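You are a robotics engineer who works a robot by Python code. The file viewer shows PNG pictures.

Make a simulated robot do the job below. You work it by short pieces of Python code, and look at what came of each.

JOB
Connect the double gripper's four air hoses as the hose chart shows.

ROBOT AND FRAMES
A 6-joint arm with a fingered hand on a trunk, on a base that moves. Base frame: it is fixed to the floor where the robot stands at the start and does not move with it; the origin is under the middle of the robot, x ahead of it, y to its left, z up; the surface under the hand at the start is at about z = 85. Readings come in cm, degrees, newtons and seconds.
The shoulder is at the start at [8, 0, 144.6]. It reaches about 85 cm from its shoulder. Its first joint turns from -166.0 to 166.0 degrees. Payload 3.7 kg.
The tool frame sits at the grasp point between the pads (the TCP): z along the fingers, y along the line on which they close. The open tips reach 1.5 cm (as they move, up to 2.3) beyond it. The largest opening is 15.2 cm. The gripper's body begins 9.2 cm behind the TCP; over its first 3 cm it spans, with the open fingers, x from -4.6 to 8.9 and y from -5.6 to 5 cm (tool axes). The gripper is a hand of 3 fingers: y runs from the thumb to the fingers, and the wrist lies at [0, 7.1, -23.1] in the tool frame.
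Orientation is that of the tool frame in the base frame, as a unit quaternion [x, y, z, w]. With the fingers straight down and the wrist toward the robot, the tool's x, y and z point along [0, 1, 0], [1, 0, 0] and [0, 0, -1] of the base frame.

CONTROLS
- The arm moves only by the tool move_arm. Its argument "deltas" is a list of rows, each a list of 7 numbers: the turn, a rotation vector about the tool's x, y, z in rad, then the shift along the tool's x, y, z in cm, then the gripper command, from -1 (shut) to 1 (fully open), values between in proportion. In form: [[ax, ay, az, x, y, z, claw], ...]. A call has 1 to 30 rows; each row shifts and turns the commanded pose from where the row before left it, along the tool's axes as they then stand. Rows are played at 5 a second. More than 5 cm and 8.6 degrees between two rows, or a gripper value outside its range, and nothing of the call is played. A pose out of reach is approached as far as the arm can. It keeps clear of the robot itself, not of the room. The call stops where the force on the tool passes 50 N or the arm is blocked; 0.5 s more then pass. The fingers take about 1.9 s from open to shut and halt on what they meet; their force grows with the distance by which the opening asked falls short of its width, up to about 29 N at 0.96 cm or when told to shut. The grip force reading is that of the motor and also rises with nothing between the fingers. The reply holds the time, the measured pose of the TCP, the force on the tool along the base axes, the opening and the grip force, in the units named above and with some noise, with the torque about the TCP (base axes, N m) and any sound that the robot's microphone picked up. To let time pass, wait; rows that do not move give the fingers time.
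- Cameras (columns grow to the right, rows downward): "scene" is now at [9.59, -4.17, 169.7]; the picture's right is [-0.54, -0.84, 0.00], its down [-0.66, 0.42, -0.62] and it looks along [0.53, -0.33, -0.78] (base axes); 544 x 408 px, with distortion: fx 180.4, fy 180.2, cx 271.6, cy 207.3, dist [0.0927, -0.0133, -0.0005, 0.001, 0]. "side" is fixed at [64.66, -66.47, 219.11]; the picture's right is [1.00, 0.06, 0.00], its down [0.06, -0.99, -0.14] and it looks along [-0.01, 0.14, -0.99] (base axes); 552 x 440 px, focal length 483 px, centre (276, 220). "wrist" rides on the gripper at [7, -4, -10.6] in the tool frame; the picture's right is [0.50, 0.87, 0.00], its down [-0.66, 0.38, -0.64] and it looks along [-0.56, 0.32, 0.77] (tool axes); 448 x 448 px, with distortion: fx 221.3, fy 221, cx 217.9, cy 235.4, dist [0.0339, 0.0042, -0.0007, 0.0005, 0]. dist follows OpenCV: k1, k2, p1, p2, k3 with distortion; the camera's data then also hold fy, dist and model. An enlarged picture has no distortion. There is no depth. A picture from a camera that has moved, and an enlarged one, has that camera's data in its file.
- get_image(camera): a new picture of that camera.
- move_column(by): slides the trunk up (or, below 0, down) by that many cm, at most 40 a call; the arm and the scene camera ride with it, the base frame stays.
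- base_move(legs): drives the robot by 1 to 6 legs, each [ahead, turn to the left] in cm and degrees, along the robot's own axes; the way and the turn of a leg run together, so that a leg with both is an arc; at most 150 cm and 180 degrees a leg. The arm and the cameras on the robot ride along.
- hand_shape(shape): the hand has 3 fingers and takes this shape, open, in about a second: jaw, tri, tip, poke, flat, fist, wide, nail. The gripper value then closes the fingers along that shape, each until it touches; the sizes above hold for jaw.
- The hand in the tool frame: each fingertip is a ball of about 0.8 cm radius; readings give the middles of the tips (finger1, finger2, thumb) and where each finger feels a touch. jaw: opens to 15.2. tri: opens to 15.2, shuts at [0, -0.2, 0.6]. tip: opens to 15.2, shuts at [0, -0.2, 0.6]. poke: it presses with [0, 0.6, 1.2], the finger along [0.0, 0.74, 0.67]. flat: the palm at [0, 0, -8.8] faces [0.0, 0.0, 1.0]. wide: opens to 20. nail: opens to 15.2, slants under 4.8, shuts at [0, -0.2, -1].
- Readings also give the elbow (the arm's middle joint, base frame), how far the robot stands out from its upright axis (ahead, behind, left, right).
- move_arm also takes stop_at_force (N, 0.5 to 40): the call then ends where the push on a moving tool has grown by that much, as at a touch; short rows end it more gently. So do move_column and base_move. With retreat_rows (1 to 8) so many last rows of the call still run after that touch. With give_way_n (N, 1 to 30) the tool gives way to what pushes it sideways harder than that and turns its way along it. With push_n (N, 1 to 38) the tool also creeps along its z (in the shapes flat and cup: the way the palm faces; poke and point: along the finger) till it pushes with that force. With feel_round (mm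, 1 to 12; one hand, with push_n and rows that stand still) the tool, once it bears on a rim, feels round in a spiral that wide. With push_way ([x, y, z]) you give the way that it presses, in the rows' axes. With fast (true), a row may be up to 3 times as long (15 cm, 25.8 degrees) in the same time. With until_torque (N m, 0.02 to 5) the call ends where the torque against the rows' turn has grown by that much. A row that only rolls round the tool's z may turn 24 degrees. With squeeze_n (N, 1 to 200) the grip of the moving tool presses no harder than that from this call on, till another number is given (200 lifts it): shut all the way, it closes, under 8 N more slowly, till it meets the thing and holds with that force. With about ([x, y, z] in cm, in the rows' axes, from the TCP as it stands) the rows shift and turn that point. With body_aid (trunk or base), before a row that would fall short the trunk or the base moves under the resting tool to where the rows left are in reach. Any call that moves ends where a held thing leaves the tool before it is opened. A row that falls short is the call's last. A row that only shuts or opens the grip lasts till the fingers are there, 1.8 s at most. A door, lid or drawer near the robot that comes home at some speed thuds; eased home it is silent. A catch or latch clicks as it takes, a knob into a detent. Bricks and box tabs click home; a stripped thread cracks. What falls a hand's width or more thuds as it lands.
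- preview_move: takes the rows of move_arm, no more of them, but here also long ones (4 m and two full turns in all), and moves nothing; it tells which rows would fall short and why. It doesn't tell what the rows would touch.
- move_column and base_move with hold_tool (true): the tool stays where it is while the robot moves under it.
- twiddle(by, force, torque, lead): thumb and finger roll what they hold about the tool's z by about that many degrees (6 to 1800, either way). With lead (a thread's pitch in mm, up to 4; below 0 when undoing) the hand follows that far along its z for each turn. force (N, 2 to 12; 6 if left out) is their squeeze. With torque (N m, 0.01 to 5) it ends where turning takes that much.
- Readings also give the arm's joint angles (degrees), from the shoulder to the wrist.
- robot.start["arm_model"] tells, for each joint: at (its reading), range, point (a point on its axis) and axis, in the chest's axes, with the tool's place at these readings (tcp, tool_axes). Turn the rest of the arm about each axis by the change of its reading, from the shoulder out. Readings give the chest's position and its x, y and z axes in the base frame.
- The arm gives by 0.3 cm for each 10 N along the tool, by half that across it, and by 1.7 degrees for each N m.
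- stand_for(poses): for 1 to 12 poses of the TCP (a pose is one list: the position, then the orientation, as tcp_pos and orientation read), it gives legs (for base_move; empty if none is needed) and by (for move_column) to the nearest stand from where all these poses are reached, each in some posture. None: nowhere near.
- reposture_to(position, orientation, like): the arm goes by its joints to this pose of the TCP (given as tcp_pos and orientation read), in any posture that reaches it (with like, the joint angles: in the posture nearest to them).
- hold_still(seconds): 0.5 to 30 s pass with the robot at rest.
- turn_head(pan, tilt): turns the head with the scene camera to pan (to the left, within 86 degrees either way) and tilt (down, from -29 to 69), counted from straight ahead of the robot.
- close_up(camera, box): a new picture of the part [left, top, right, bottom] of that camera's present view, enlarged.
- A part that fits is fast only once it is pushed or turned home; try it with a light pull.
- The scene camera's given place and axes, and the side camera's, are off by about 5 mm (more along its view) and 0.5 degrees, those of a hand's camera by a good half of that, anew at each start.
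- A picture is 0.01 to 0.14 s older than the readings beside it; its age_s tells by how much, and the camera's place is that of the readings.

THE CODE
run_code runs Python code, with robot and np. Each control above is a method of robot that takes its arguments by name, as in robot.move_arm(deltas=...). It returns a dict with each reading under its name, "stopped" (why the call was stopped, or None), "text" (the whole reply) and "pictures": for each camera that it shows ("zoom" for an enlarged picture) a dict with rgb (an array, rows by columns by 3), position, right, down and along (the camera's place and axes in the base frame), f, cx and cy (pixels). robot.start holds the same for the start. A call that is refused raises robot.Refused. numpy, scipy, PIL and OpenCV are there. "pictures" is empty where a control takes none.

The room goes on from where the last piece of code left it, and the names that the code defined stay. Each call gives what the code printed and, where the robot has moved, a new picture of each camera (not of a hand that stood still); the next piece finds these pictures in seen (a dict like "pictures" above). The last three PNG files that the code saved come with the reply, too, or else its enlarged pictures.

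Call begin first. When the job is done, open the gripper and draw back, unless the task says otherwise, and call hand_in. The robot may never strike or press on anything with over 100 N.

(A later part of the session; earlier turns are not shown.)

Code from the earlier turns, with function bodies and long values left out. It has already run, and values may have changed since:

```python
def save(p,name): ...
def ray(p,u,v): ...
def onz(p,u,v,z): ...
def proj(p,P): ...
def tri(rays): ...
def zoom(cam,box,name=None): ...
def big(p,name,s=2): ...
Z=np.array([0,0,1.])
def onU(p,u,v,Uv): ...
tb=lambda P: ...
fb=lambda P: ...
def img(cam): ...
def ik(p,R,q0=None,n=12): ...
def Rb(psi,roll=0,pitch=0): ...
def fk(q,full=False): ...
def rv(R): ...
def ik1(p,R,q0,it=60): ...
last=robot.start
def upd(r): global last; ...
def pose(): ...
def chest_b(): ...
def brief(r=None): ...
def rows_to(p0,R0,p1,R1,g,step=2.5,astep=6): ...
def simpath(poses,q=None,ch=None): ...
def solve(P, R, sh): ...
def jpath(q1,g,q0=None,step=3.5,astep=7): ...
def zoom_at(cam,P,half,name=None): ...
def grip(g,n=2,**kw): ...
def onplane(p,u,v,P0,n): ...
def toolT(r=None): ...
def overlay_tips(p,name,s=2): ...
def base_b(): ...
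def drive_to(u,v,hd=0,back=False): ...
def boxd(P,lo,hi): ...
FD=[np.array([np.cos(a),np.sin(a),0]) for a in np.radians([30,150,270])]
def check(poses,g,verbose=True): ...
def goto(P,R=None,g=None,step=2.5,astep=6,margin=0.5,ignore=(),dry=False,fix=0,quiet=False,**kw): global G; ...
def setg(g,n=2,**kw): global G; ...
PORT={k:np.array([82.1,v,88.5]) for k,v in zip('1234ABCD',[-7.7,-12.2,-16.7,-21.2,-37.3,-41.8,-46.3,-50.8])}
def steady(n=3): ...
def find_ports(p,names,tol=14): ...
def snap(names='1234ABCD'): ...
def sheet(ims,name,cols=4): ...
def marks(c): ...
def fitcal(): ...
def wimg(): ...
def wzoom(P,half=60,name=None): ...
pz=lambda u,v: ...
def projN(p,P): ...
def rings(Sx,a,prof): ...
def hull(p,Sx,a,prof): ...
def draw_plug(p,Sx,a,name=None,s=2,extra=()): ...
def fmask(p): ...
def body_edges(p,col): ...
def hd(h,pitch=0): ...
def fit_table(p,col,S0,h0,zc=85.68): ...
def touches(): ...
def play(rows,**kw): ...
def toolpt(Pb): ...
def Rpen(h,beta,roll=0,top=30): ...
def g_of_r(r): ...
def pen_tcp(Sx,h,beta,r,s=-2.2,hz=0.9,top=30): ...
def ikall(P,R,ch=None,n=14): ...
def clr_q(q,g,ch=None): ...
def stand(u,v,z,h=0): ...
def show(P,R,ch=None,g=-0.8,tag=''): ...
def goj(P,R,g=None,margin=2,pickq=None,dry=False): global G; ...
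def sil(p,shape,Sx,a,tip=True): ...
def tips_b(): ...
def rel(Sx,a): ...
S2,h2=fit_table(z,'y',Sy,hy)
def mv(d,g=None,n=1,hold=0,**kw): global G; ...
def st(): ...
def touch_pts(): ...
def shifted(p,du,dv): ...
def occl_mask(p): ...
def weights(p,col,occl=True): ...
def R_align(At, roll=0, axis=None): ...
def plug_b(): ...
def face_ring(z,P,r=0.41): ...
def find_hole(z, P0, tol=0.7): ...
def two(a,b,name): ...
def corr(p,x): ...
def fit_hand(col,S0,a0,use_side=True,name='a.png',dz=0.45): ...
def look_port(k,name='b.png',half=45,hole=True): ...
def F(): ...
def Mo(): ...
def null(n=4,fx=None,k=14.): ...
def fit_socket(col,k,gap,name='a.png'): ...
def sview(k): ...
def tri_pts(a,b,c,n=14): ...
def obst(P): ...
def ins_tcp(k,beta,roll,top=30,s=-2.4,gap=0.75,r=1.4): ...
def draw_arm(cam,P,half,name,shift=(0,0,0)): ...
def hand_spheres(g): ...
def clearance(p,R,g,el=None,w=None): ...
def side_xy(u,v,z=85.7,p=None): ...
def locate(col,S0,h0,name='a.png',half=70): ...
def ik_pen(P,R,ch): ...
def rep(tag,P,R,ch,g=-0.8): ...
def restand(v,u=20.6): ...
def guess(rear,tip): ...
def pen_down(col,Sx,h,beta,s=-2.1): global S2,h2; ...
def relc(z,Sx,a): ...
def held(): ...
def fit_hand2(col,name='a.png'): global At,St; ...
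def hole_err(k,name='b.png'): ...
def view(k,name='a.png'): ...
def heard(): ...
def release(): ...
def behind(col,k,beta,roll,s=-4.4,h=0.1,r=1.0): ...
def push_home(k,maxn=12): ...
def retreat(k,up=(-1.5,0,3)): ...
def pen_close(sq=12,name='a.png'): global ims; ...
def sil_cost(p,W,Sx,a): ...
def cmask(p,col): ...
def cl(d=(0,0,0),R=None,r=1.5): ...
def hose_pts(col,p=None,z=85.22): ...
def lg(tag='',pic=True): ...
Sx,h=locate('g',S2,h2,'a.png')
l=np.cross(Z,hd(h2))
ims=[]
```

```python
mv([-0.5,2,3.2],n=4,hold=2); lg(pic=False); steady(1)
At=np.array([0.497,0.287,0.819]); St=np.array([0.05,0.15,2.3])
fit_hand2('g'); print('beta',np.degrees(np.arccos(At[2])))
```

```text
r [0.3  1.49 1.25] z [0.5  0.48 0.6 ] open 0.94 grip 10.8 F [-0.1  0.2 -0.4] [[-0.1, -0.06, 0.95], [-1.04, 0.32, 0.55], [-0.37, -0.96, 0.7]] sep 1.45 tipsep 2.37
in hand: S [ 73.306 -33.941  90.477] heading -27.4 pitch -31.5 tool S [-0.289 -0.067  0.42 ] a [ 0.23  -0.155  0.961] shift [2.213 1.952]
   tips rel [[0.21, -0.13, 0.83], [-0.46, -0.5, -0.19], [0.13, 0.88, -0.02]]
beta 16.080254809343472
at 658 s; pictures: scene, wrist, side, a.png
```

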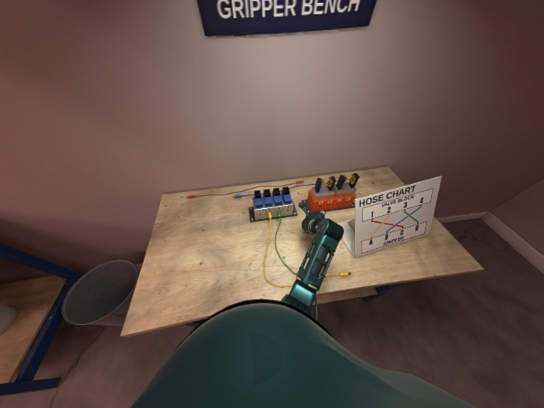

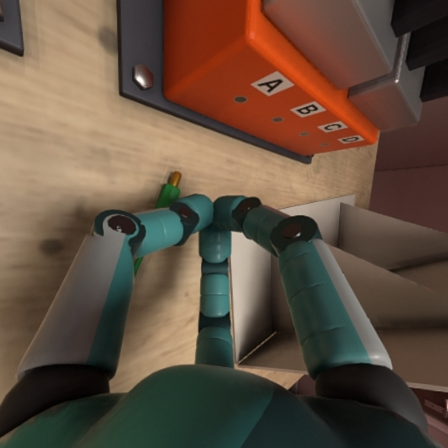

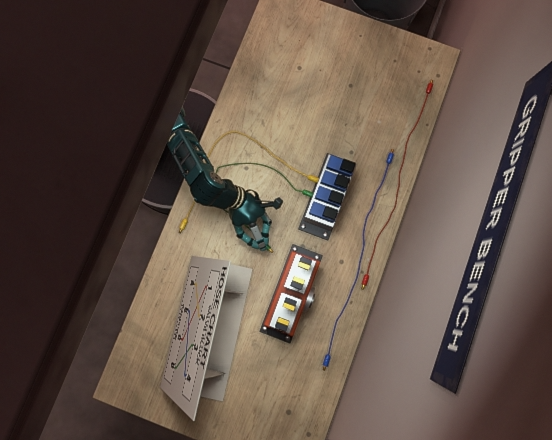

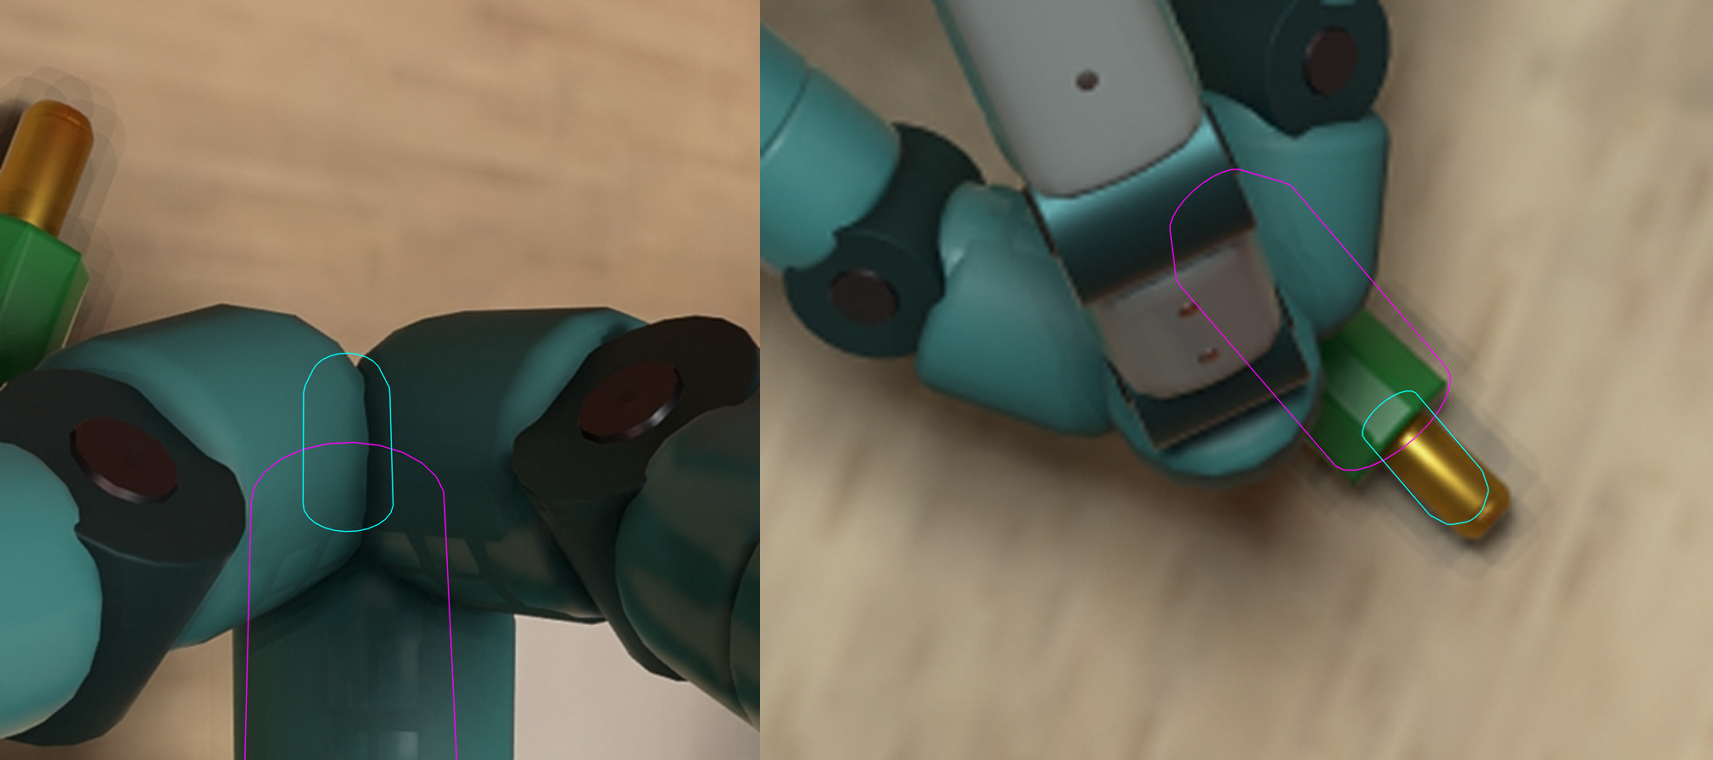

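```python
mv([0,0,0.5],g_of_r(2.9),hold=3,squeeze_n=200)
z=zoom_at('side',[75,-35,86],20)
Sx,h=locate('g',np.array([74.7,-35.0,85.68]),-30,'a.png',90)
```

```text
plug shoulder [ 75.236 -33.986  85.68 ] heading -23.2 fill 0.06
at 659 s; pictures: scene, wrist, side, a.png
```

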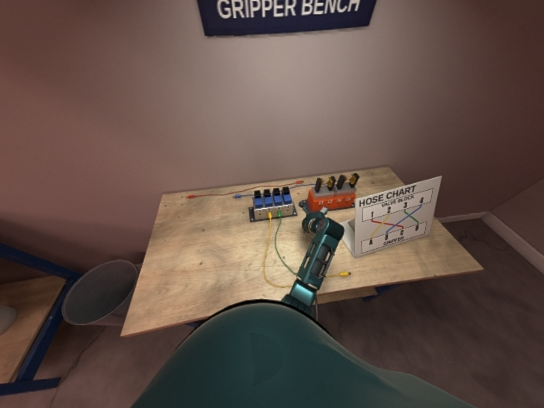

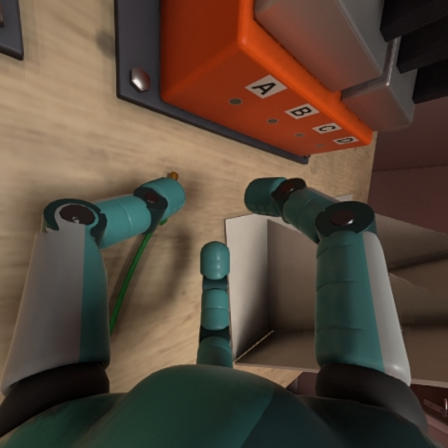

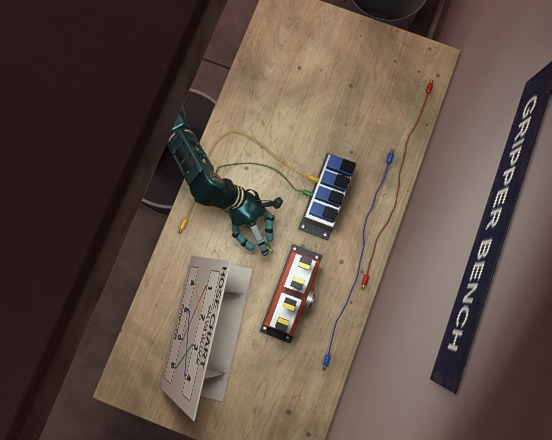

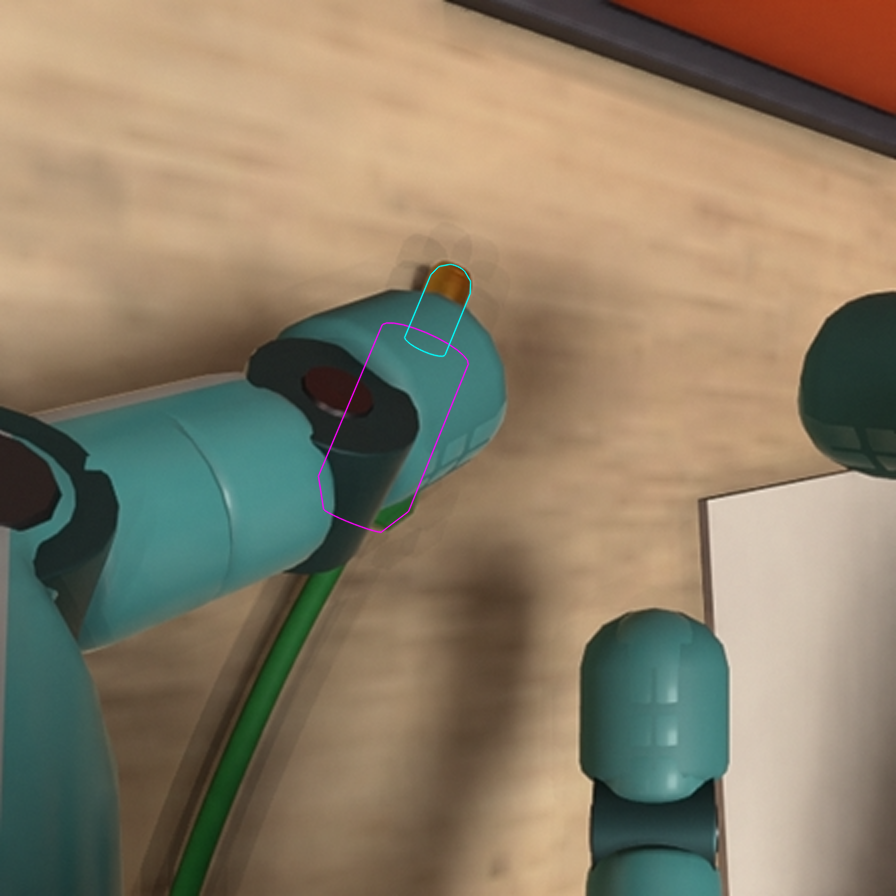

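```python
Sx=np.array([75.24,-34.0,85.68]); h=-25
goto([69,-29,96],Rpen(h,46),g=g_of_r(3),quiet=True); cl(r=8.4)
upd(robot.hand_shape(shape='nail')); G=1
mv([0,0,0],g_of_r(2.6),hold=8); ims=[]; lg(); print(last['fingertips'])
mv([0,0,0],g_of_r(1.6),hold=4); lg(); print(last['fingertips']); zoom_at('side',pose()[0],35,'b.png')
mv([0,0,0],g_of_r(2.6),hold=4)
```

```text
clear [0 0 0] 0.0 {}
 r [2.65 2.53 2.6 ] z [-0.99 -0.99 -1.  ] open 3.53 grip 0.0 F [-0.1  0.  -0.1] [None, None, None] sep 0.00 tipsep 4.41
[[2.32, 1.28, -0.99], [-2.22, 1.22, -0.99], [-0.01, -2.6, -1.0]]
 r [1.61 1.59 1.59] z [-1.03 -1.02 -0.96] open 1.55 grip 0.1 F [ 0.  -0.1 -0.1] [None, None, None] sep 0.00 tipsep 2.76
[[1.4, 0.79, -1.03], [-1.38, 0.78, -1.02], [0.03, -1.59, -0.96]]
at 670 s; pictures: scene, wrist, side, b.png
```

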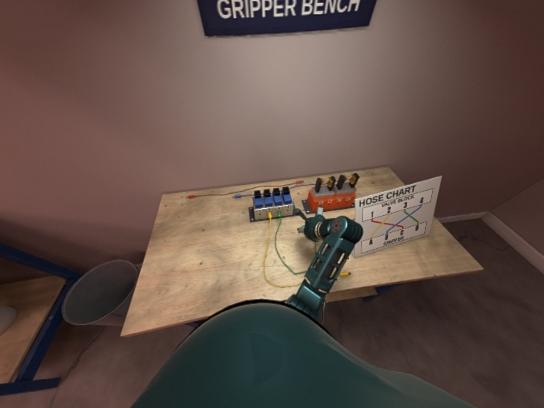

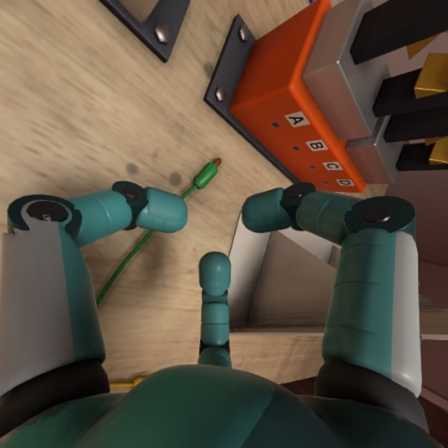

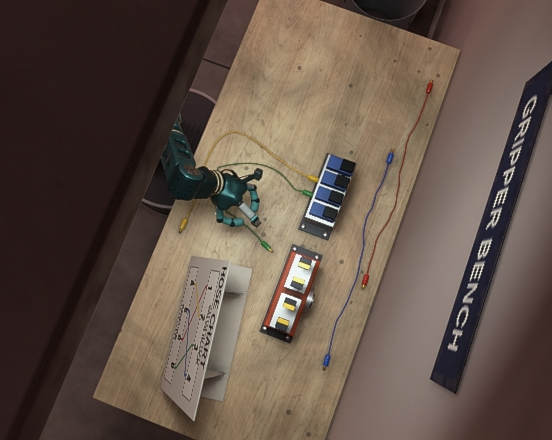

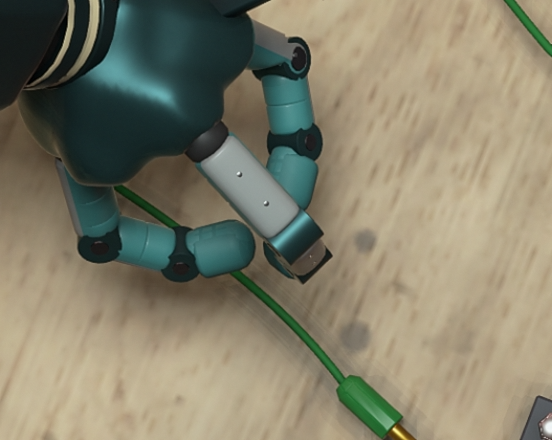

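```python
ims=[]
for sh in ('tip','jaw'):
    upd(robot.hand_shape(shape=sh)); G=1
    mv([0,0,0],g_of_r(1.6),hold=9); print(last['fingertips']); ims.append(zoom_at('side',pose()[0],30)['rgb'])
sheet(ims,'a.png',2)
```

```text
[[1.4, 0.83, 0.63], [-1.44, 0.78, 0.55], [0.03, -1.61, 0.6]]
[[1.35, 0.8, 0.61], [-1.33, 0.75, 0.54], [-0.03, -1.58, 0.54]]
at 682 s; pictures: scene, wrist, side, a.png
```

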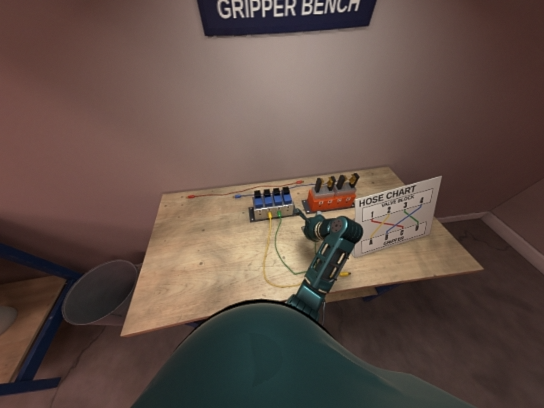

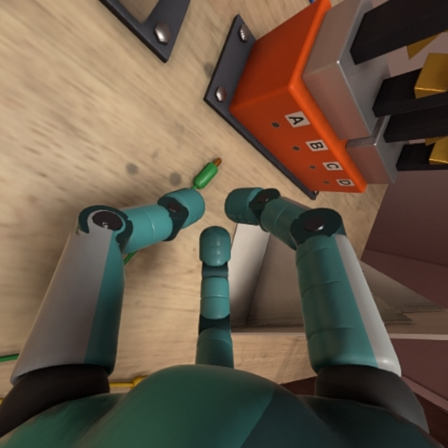

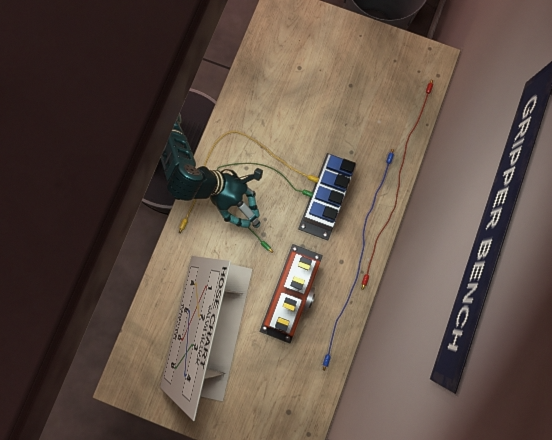

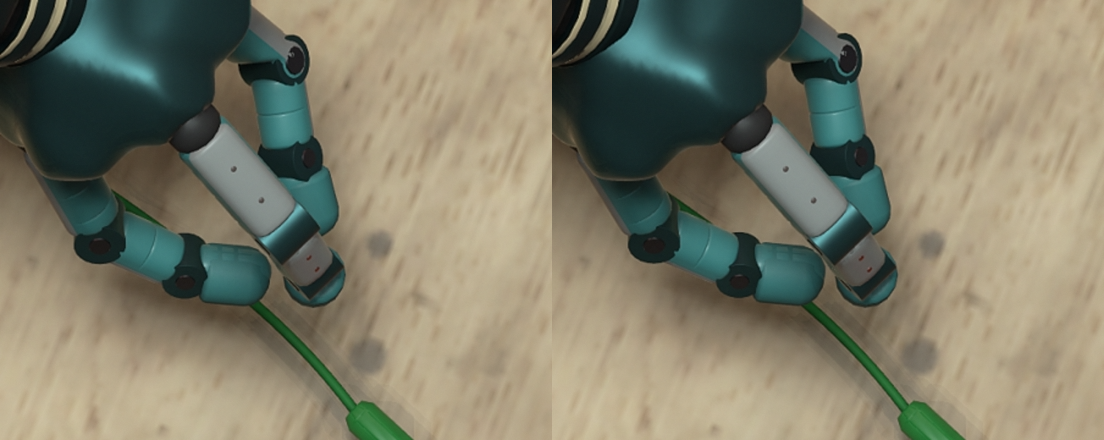

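```python
pen_down('g',Sx,h,42,s=-2.15); ims=[]; lg()
l=np.cross(Z,hd(h2)); rr=rel(S2,hd(h2)); off=(rr[1,1]+rr[2,1])/2
mv(-off*l+[0,0,0.1],g_of_r(1.95),hold=3)
mv([0,0,-0.9],n=9,stop_at_force=4); steady(1); lg(str(last['stopped'])); print(rel(S2,hd(h2)).round(2).tolist())
mv([0,0,-0.25],-1,hold=7,squeeze_n=4); lg()
mv([0,0,1.0],n=4,hold=2); lg()
for i in range(4): steady(8); lg()
sheet(ims,'a.png',4)
```

```text
plug shoulder [ 75.483 -34.165  85.68 ] heading -22.5 fill 0.76
plug shoulder [ 75.393 -34.043  85.68 ] heading -22.6 fill 0.76
stopped
plug shoulder [ 75.374 -34.004  85.68 ] heading -22.4 fill 0.98
tips rel [[-0.15, -0.03, 2.97], [-2.52, -2.04, 0.32], [-2.54, 1.92, 0.3]] [None, None, [-0.48, -2.54, 1.56]] [ 0.113 -0.363  1.75 ]
 r [2.38 2.39 2.24] z [0.56 0.56 0.57] open 3.02 grip 0.0 F [ 0.1 -0.4  1.8] [None, None, [-0.48, -2.54, 1.56]] sep 0.00 tipsep 3.97
None r [2.03 1.97 1.91] z [0.61 0.68 0.56] open 2.18 grip 0.1 F [-0.2 -0.5  2.4] [None, None, [-0.45, -2.13, 1.6]] sep 0.00 tipsep 3.39
[[-0.27, 0.12, 2.6], [-2.19, -1.61, 0.36], [-2.31, 1.77, 0.41]]
 r [0.69 1.62 1.56] z [0.6  0.59 0.51] open 1.2 grip 4.0 F [0.2 0.4 4.1] [[0.39, 0.31, 1.36], [-1.12, 0.24, 0.46], [-0.43, -1.17, 0.95]] sep 1.64 tipsep 2.76
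 r [0.59 1.62 1.63] z [0.52 0.59 0.54] open 1.29 grip 2.8 F [-0.   0.4 -0.2] [[0.04, -0.01, 0.95], [-1.1, 0.17, 0.48], [-0.35, -0.95, 0.63]] sep 1.36 tipsep 2.80
 r [0.51 1.62 1.54] z [0.43 0.59 0.61] open 1.18 grip 3.1 F [-0.4 -0.1  0. ] [[-0.04, -0.13, 0.89], [-1.1, 0.15, 0.6], [-0.26, -1.06, 0.58]] sep 1.47 tipsep 2.76
 r [0.5  1.62 1.54] z [0.45 0.59 0.61] open 1.21 grip 2.8 F [ 0.  -0.1 -0.2] [[-0.13, -0.11, 0.92], [-1.11, 0.18, 0.59], [-0.43, -1.03, 0.6]] sep 1.39 tipsep 2.76
 r [0.42 1.62 1.48] z [0.4  0.59 0.52] open 1.22 grip 3.0 F [-0.   0.3 -0.2] [[-0.06, -0.09, 0.93], [-1.09, 0.13, 0.63], [-0.44, -1.0, 0.66]] sep 1.30 tipsep 2.68
 r [0.42 1.62 1.5 ] z [0.4  0.59 0.57] open 1.23 grip 2.5 F [-0.2 -0.3 -0.2] [None, [-1.07, 0.2, 0.55], [-0.4, -0.94, 0.59]] sep 1.32 tipsep 2.71
at 712 s; pictures: scene, wrist, side, a.png
```

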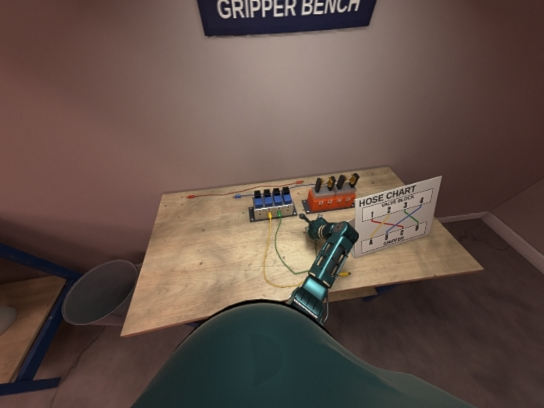

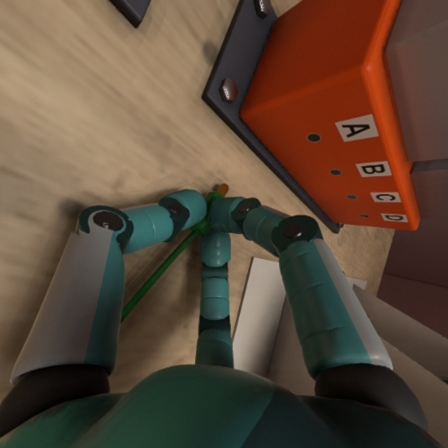

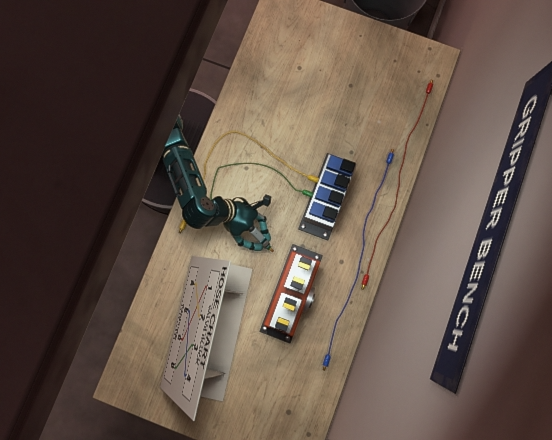

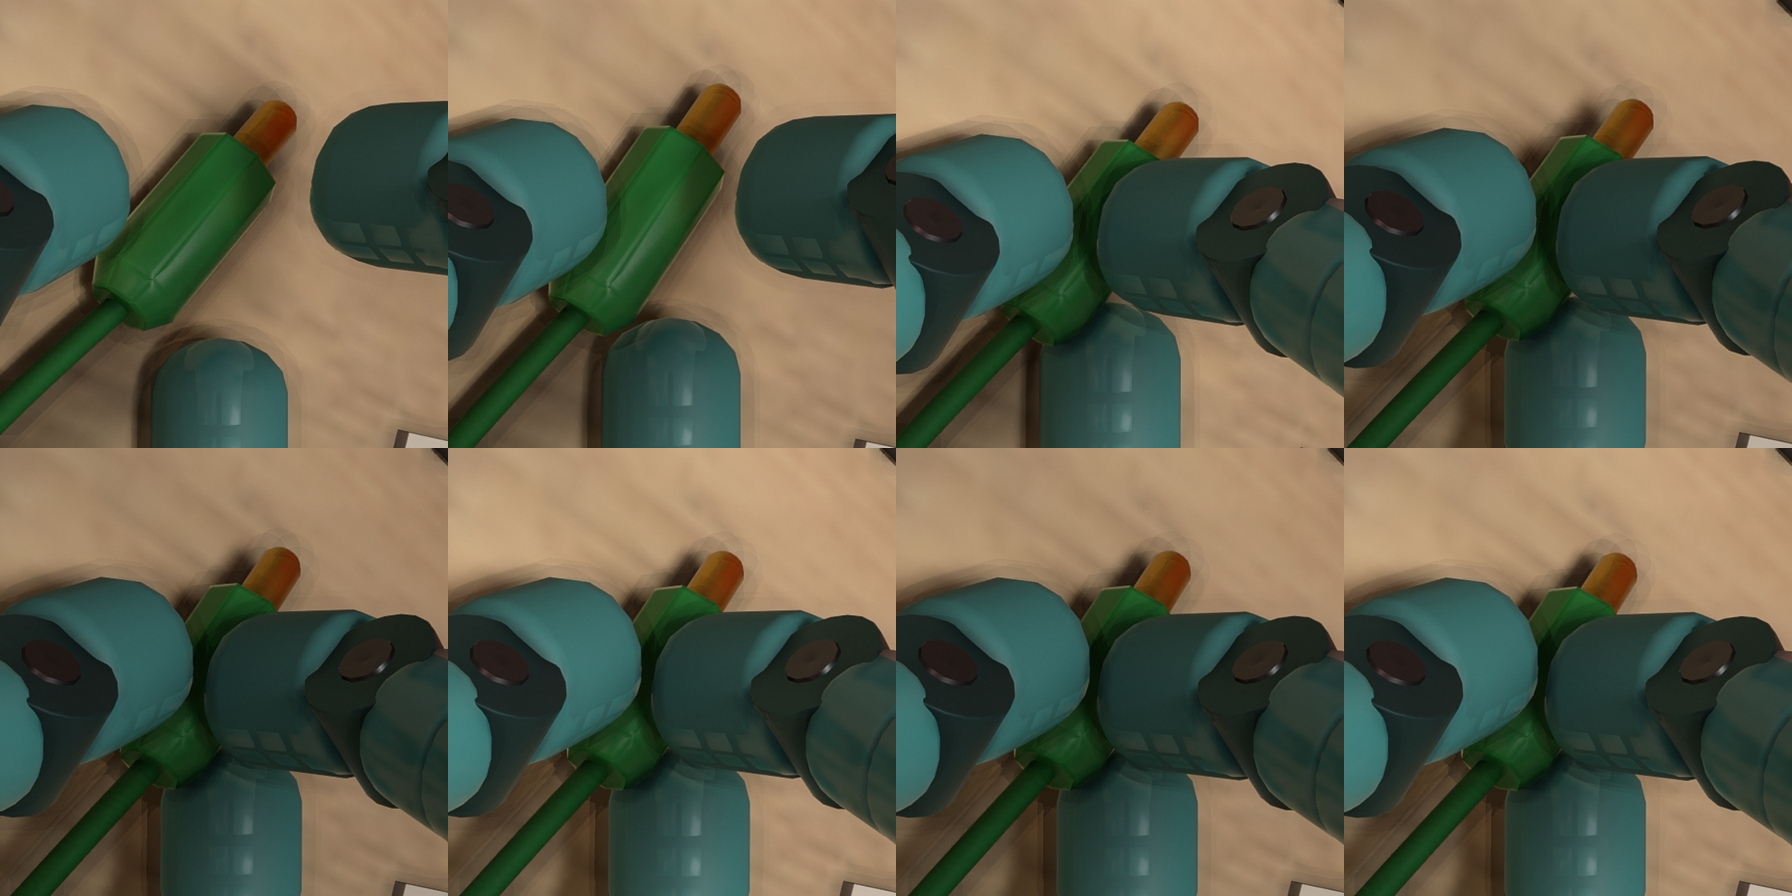

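```python
mv([0,0,0.8],n=2,hold=1); steady(1); lg(pic=False)
b=np.radians(37); At=np.cos(b)*Z+np.sin(b)*FD[0]; St=np.array([0.25,0.2,2.4])
fit_hand2('g'); print('beta',np.degrees(np.arccos(At[2])))
p,R=pose()
for hh in (0,-5,-10):
  for roll in (52,58,64):
    Ri=R_align(At,roll,hd(hh)); P=PORT['D']+[-1.41-0.6,0.2,0]-Ri@St
    rep((hh,roll),P,Ri,None,g=g_of_r(1.4))
```

```text
r [0.42 1.62 1.5 ] z [0.4  0.59 0.57] open 1.27 grip 3.5 F [ 0.1 -0.  -0.5] [None, [-1.08, 0.19, 0.53], [-0.37, -1.01, 0.63]] sep 1.40 tipsep 2.71
in hand: S [ 75.357 -34.032  86.989] heading -21.0 pitch -9.6 tool S [0.071 0.181 2.509] a [0.474 0.248 0.845] shift [-2.012 -2.025]
   tips rel [[-1.64, 0.11, 1.35], [-2.17, -1.23, 0.2], [-2.07, 1.48, 0.31]]
beta 32.35056759803825
Traceback (most recent call last):
  File "code123", line 8, in <module>
    rep((hh,roll),P,Ri,None,g=g_of_r(1.4))
    ~~~^^^^^^^^^^^^^^^^^^^^^^^^^^^^^^^^^^^
  File "code73", line 9, in rep
    q=ik_pen(P,R,ch)
  File "code73", line 3, in ik_pen
    c,Rc=ch; d=Rc.T@(np.array(P)-c)-[8,0,0]; best=None
    ^^^^
TypeError: cannot unpack non-iterable NoneType object
at 714 s; pictures: scene, wrist, side, a.png
```

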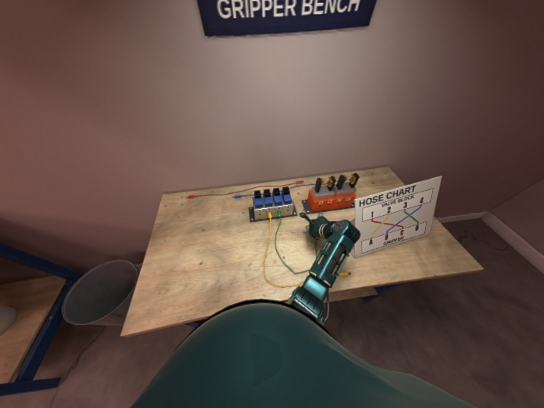

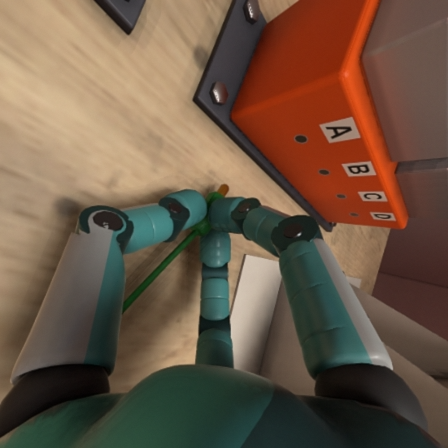

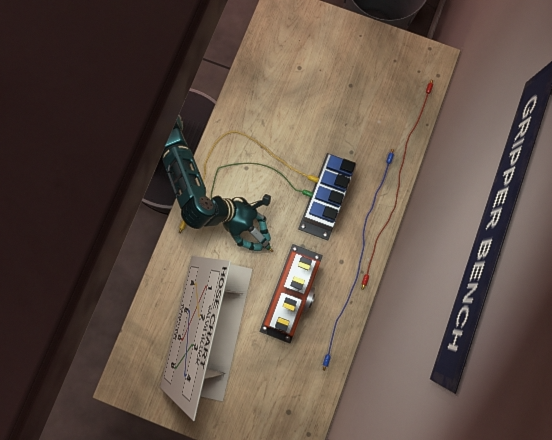

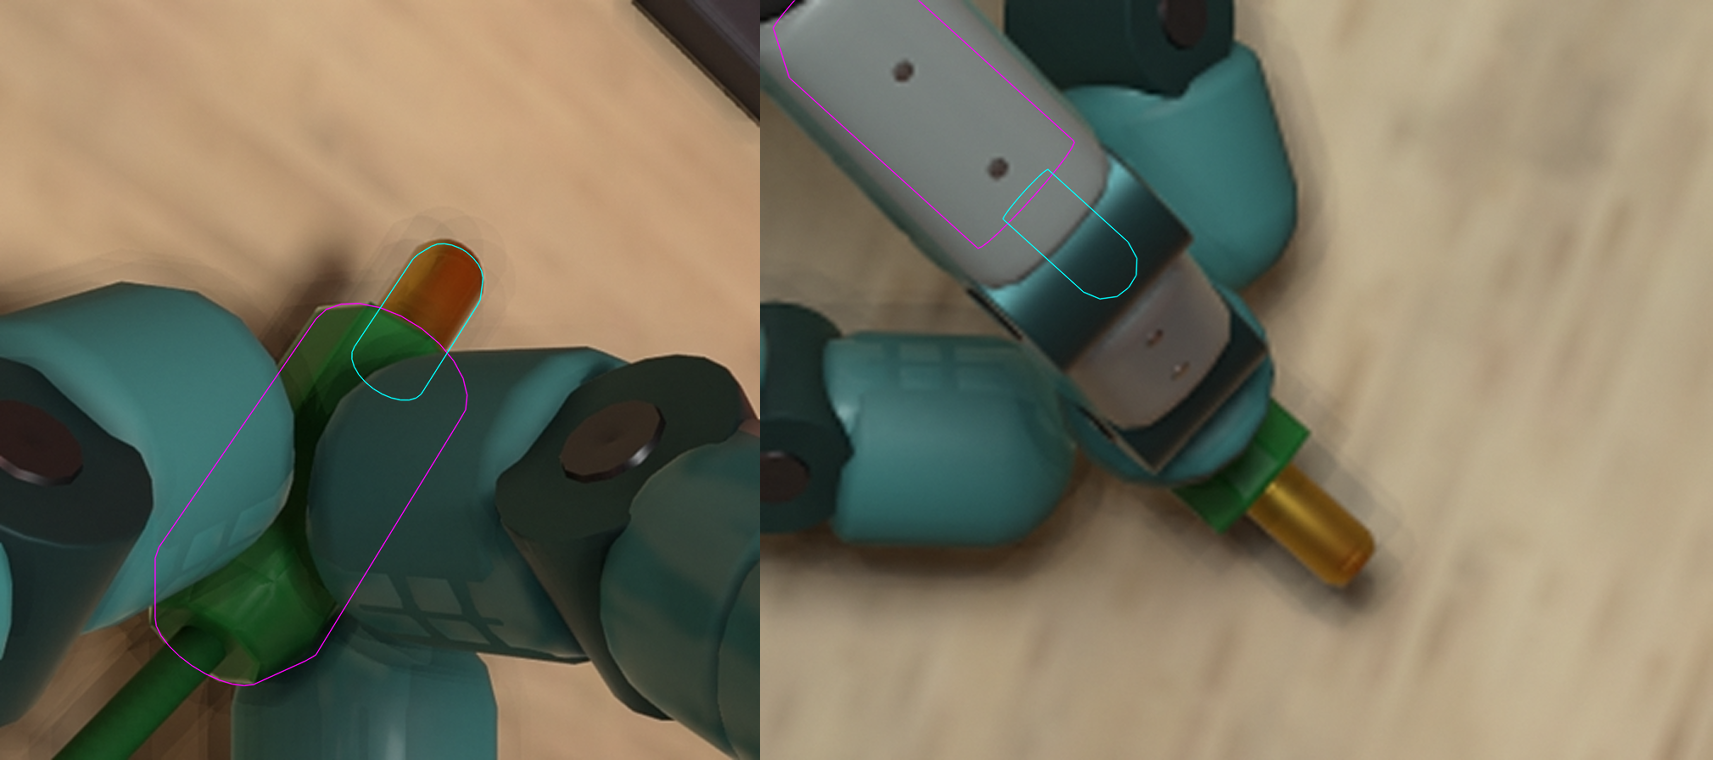

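```python
ch=chest_b()
for hh in (-5,-10,-15):
  for roll in (52,58,64,70):
    Ri=R_align(At,roll,hd(hh)); P=PORT['D']+[-1.41-0.5,0.2,0]-Ri@St
    rep((hh,roll),P,Ri,ch,g=g_of_r(1.4))
print(hand_spheres(g_of_r(1.4)).round(1))
```

```text
(-5, 52) (array([ 48.,  32.,   0.,  62.,  11., -64., -16.]), {'table': (1.7, 10), 'chart': (-1.7, 13), 'rib': (0.7, 7)})
   (-5, 58) (array([ 47.,  30.,   0.,  63.,   7., -59., -15.]), {'table': (1.3, 10), 'chart': (-0.7, 13), 'rib': (1.1, 7)})
   (-5, 64) (array([ 45.,  28.,   0.,  64.,   1., -53., -15.]), {'table': (0.7, 15), 'chart': (0.2, 13), 'rib': (1.2, 10)})
   (-5, 70) (array([ 44.,  27.,   0.,  63.,  -4., -47., -13.]), {'table': (-0.7, 15), 'chart': (1.1, 13), 'rib': (0.8, 10)})
   (-10, 52) (array([ 46.,  31.,   0.,  64.,   7., -63.,  -8.]), {'table': (1.7, 10), 'chart': (-0.3, 13), 'rib': (1.3, 6)})
   (-10, 58) (array([ 44.,  29.,   0.,  65.,   2., -59.,  -7.]), {'table': (1.3, 10), 'chart': (0.8, 13), 'rib': (1.2, 6)})
   (-10, 64) (array([ 43.,  28.,   0.,  64.,  -4., -54.,  -5.]), {'table': (0.7, 15), 'chart': (1.7, 13), 'rib': (1.2, 6)})
   (-10, 70) (array([ 42.,  27.,   0.,  63., -11., -48.,  -3.]), {'table': (-0.7, 15), 'chart': (2.6, 13), 'rib': (1.3, 6)})
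   (-15, 52) (array([ 43.,  30.,   0.,  65.,   3., -63.,   1.]), {'table': (1.7, 10), 'chart': (1.2, 13), 'rib': (1.1, 6)})
   (-15, 58) (array([ 42.,  29.,   0.,  65.,  -3., -59.,   2.]), {'table': (1.3, 10), 'chart': (2.2, 13), 'rib': (1.2, 6)})
   (-15, 64) (array([ 40.,  28.,   0.,  64., -10., -54.,   4.]), {'table': (0.7, 15), 'chart': (3.2, 13), 'rib': (1.3, 6)})
   (-15, 70) (array([ 39.,  27.,   0.,  62., -18., -50.,   7.]), {'table': (-0.7, 15), 'rib': (1.5, 6)})
[[  1.2   0.7   0.6   0.8]
 [  2.5   1.5  -1.1   1. ]
 [  3.8   2.2  -4.2   1.1]
 [  2.8   1.6  -8.8   1.3]
 [ -1.2   0.7   0.6   0.8]
 [ -2.5   1.5  -1.1   1. ]
 [ -3.8   2.2  -4.2   1.1]
 [ -2.8   1.6  -8.8   1.3]
 [ -0.   -1.4   0.6   0.8]
 [ -0.   -2.9  -1.1   1. ]
 [ -0.   -4.4  -4.2   1.1]
 [ -0.   -3.2  -8.8   1.3]
 [  0.    0.  -11.8   4.7]
 [  0.    2.5 -17.3   3.7]
 [  0.    7.1 -23.1   4.7]
 [  8.   -4.6 -11.5   1.7]
 [  0.    4.8 -20.3   4. ]]
at 714 s; pictures: none, as the robot has not moved
```

```python
mv([0,0,-1.7],n=8,stop_at_force=2); print(last['stopped'])
mv([0,0,0],g_of_r(2.4),hold=3); mv([0,0,2],n=2,hold=1)
def pen_close2(sq=3.5,rc=1.45,wait=2):
    global ims
    ims=[]; l=np.cross(Z,hd(h2)); rr=rel(S2,hd(h2)); off=(rr[1,1]+rr[2,1])/2
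    mv(-off*l+[0,0,0.1],g_of_r(1.95),hold=3)
    mv([0,0,-0.9],n=9,stop_at_force=4); steady(1); lg('down'); print(rel(S2,hd(h2)).round(2).tolist())
    mv([0,0,-0.25],g_of_r(rc),hold=7,squeeze_n=sq); lg('shut')
    mv([0,0,1.2],n=4,hold=2); lg('up')
    for i in range(wait): steady(6); lg(pic=(i==wait-1))
    sheet(ims,'a.png',4)
pen_down('g',S2,h2,46,s=-2.2); pen_close2()
```

```text
stopped in row 8: the force on the tool changed by as much as was asked; the commanded pose now lies on the row's line, as far along as the tool got
plug shoulder [ 75.292 -34.089  85.68 ] heading -21.2 fill 0.81
plug shoulder [ 75.379 -34.058  85.68 ] heading -21.0 fill 0.45
stopped
plug shoulder [ 75.324 -34.122  85.68 ] heading -20.8 fill 0.94
tips rel [[0.14, 0.07, 2.72], [-2.32, -1.94, 0.35], [-2.45, 2.14, 0.32]] [None, None, [-0.45, -2.57, 1.6]] [-0.299  0.389  1.27 ]
down r [1.95 2.   2.09] z [0.61 0.58 0.65] open 2.24 grip 0.1 F [0.3 0.5 1.6] [None, None, [-0.41, -2.11, 1.6]] sep 0.00 tipsep 3.60
[[0.02, -0.08, 2.31], [-2.07, -1.85, 0.33], [-2.08, 1.75, 0.24]]
shut r [1.22 1.62 1.47] z [0.4  0.47 0.58] open 1.83 grip 3.6 F [0.1 1.  2.8] [None, [-1.09, 0.21, 0.49], [-0.45, -1.32, 1.01]] sep 1.74 tipsep 2.74
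up r [1.22 1.57 1.61] z [0.4  0.65 0.47] open 1.81 grip 2.7 F [-0.1 -0.5  0.2] [None, [-1.11, 0.15, 0.6], [-0.26, -0.92, 0.61]] sep 1.37 tipsep 2.79
 r [1.22 1.57 1.61] z [0.4  0.65 0.47] open 1.81 grip 2.9 F [ 0.1 -0.1  0. ] [None, [-1.03, 0.22, 0.59], [-0.39, -0.96, 0.59]] sep 1.34 tipsep 2.79
 r [1.22 1.55 1.61] z [0.4  0.64 0.47] open 1.76 grip 3.0 F [-0.2  0.2 -0.8] [None, [-1.13, 0.22, 0.65], [-0.27, -0.97, 0.54]] sep 1.47 tipsep 2.78
at 738 s; pictures: scene, wrist, side, a.png
```

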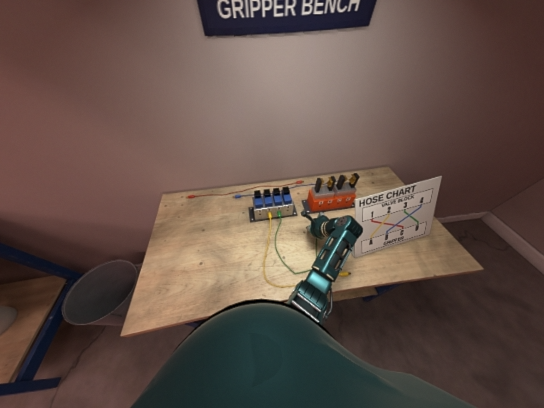

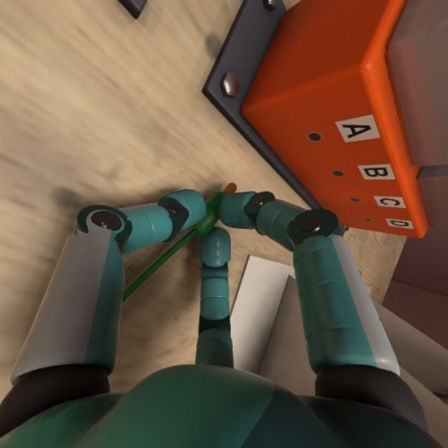

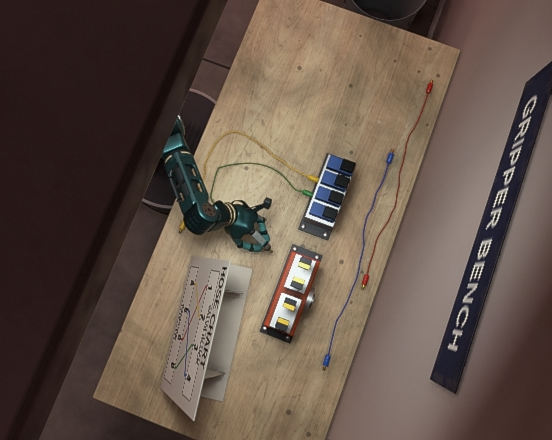

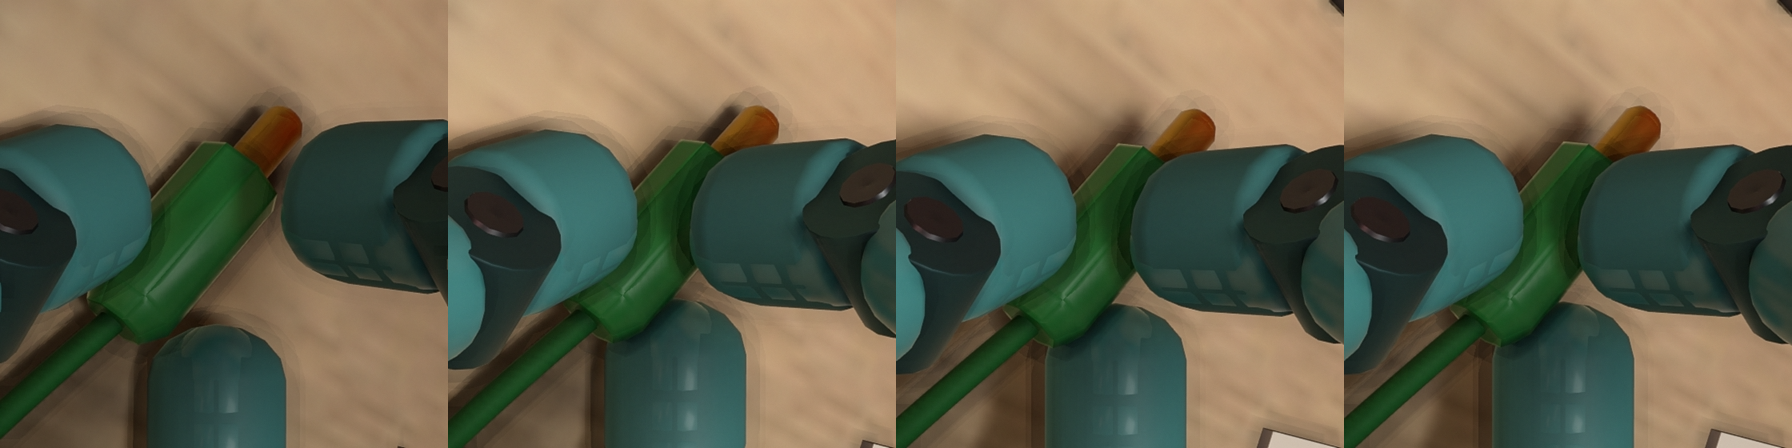

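```python
b=np.radians(46); At=np.cos(b)*Z+np.sin(b)*FD[0]; St=np.array([0.45,0.35,2.15])
St,At=fit_hand('g',*plug_b(),use_side=False,dz=0.3); print('beta',np.degrees(np.arccos(At[2])))
for hh in (0,-3):
  for roll in (54,59,63):
    Ri=R_align(At,roll,hd(hh)); P=PORT['D']+[-1.41-0.5,0.2,0]-Ri@St
    rep((hh,roll),P,Ri,ch,g=g_of_r(1.5)); print('      grip',clr_q(ik_pen(P+[1.2,0,0],Ri,ch),g_of_r(1.3))['grip'])
```

```text
in hand: S [ 75.366 -34.165  86.945] heading -19.4 pitch -1.3 tool S [0.471 0.342 2.153] a [0.622 0.33  0.71 ] shift [0.138 0.032]
   tips rel [[-0.79, 0.04, 1.69], [-2.03, -1.26, 0.13], [-2.13, 1.51, 0.21]]
beta 44.747494038209005
   (0, 54) (array([ 44.,  34.,   0.,  62.,  -0., -68.,  -6.]), {'table': (2.0, 10), 'chart': (-0.3, 13), 'rib': (1.2, 7)})
      grip (0.6791108073972651, 1)
   (0, 59) (array([ 43.,  32.,   0.,  63.,  -4., -64.,  -5.]), {'table': (1.6, 10), 'chart': (0.6, 13), 'rib': (1.6, 7)})
      grip (0.67895407309544, 1)
   (0, 63) (array([ 42.,  30.,   0.,  63.,  -8., -60.,  -4.]), {'table': (1.4, 10), 'chart': (1.4, 13), 'rib': (1.5, 10)})
      grip (0.6789009074965691, 1)
   (-3, 54) (array([ 43.,  34.,   0.,  62.,  -2., -68.,  -1.]), {'table': (2.0, 10), 'chart': (0.5, 13), 'rib': (1.7, 7)})
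      grip (0.5080484943174497, 1)
   (-3, 59) (array([ 42.,  32.,   0.,  63.,  -7., -64.,  -0.]), {'table': (1.6, 10), 'chart': (1.5, 13), 'rib': (1.7, 6)})
      grip (0.49895602952570073, 1)
   (-3, 63) (array([ 41.,  31.,   0.,  63., -11., -61.,   1.]), {'table': (1.4, 10), 'chart': (2.2, 13), 'rib': (1.7, 6)})
      grip (0.4927199259747681, 1)
at 738 s; pictures: a.png
```

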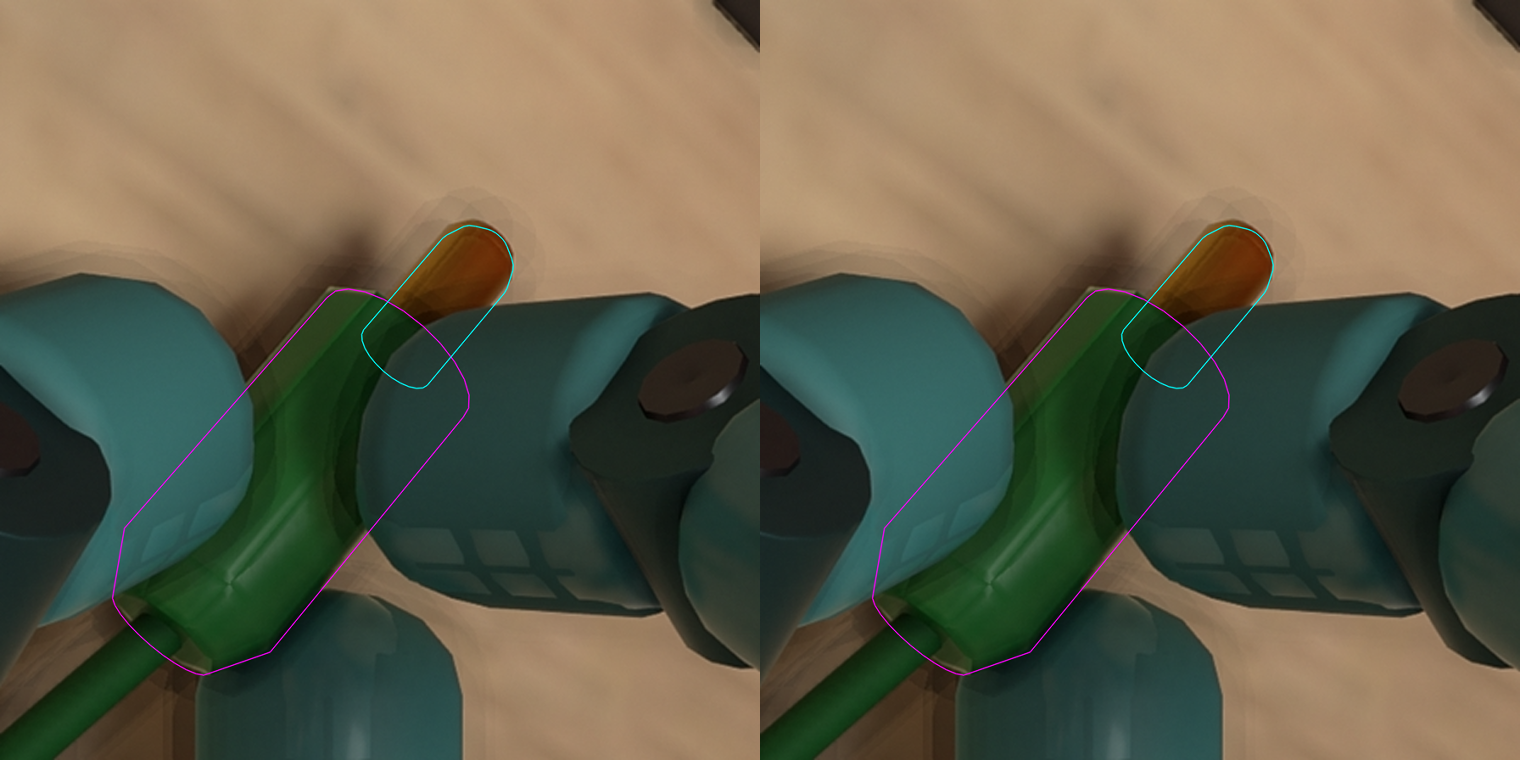

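```python
ims=[]
Ri=R_align(At,61,hd(-3))
p,R=pose()
goto(p+[0,0,2.5],quiet=True,ignore=('table',),step=1); lg(pic=False)
goto(np.array([77.5,-35.5,90.6])-Ri@St,Ri,ignore=('table',),step=1,astep=4); lg(); held()
goto(np.array([79.0,-42,90.25])-Ri@St,Ri,ignore=('table',),step=0.8,astep=4,quiet=True); lg(); held()
NOTIP=True; steady(1); old=(St.copy(),At.copy()); fit_hand2('g')
```

```text
r [1.22 1.59 1.61] z [0.4  0.62 0.47] open 1.75 grip 2.6 F [-0.1 -0.6 -0.6] [None, [-1.16, 0.2, 0.59], [-0.25, -1.04, 0.64]] sep 1.54 tipsep 2.77
  check: ikerr 0.00 qend [ 26.  13.   0.  93. -16. -77.  13.] {'table': (2.0, 10), 'grip': (3.8, 1), 'plugs': (5.0, 15)}
t 743.3 tcp [ 75.709 -34.549  91.03 ] psi -132.1 z [ 0.675 -0.67  -0.31 ] F [-0.197 -0.376 -0.3  ] open 1.81 grip 3.0 q [26.3, 13.7, 0.0, 91.9, -15.7, -76.7, 13.5]  
   > touch: [-, [-1.06, 0.24, 0.59], [-0.46, -0.98, 0.61]]
   > joints allow a turn about the tool's z of: [150.0, -180.0]
 r [1.22 1.59 1.61] z [0.4  0.62 0.47] open 1.81 grip 3.0 F [-0.2 -0.4 -0.3] [None, [-1.06, 0.24, 0.59], [-0.46, -0.98, 0.61]] sep 1.36 tipsep 2.77
   held 3.0 1.81
 r [1.22 1.59 1.61] z [0.4  0.49 0.47] open 1.83 grip 2.6 F [ 0.3 -0.2  0.3] [None, [-1.08, 0.2, 0.61], [-0.47, -1.01, 0.57]] sep 1.36 tipsep 2.76
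   held 2.6 1.83
in hand: S [ 78.873 -41.922  90.209] heading -7.0 pitch -2.7 tool S [0.276 0.252 2.007] a [0.577 0.286 0.765] shift [0.315 1.111]
   tips rel [[-0.68, 1.53, 0.72], [-1.9, -0.47, 1.08], [-1.86, 0.81, -1.33]]
at 746 s; pictures: scene, wrist, side, a.png
```

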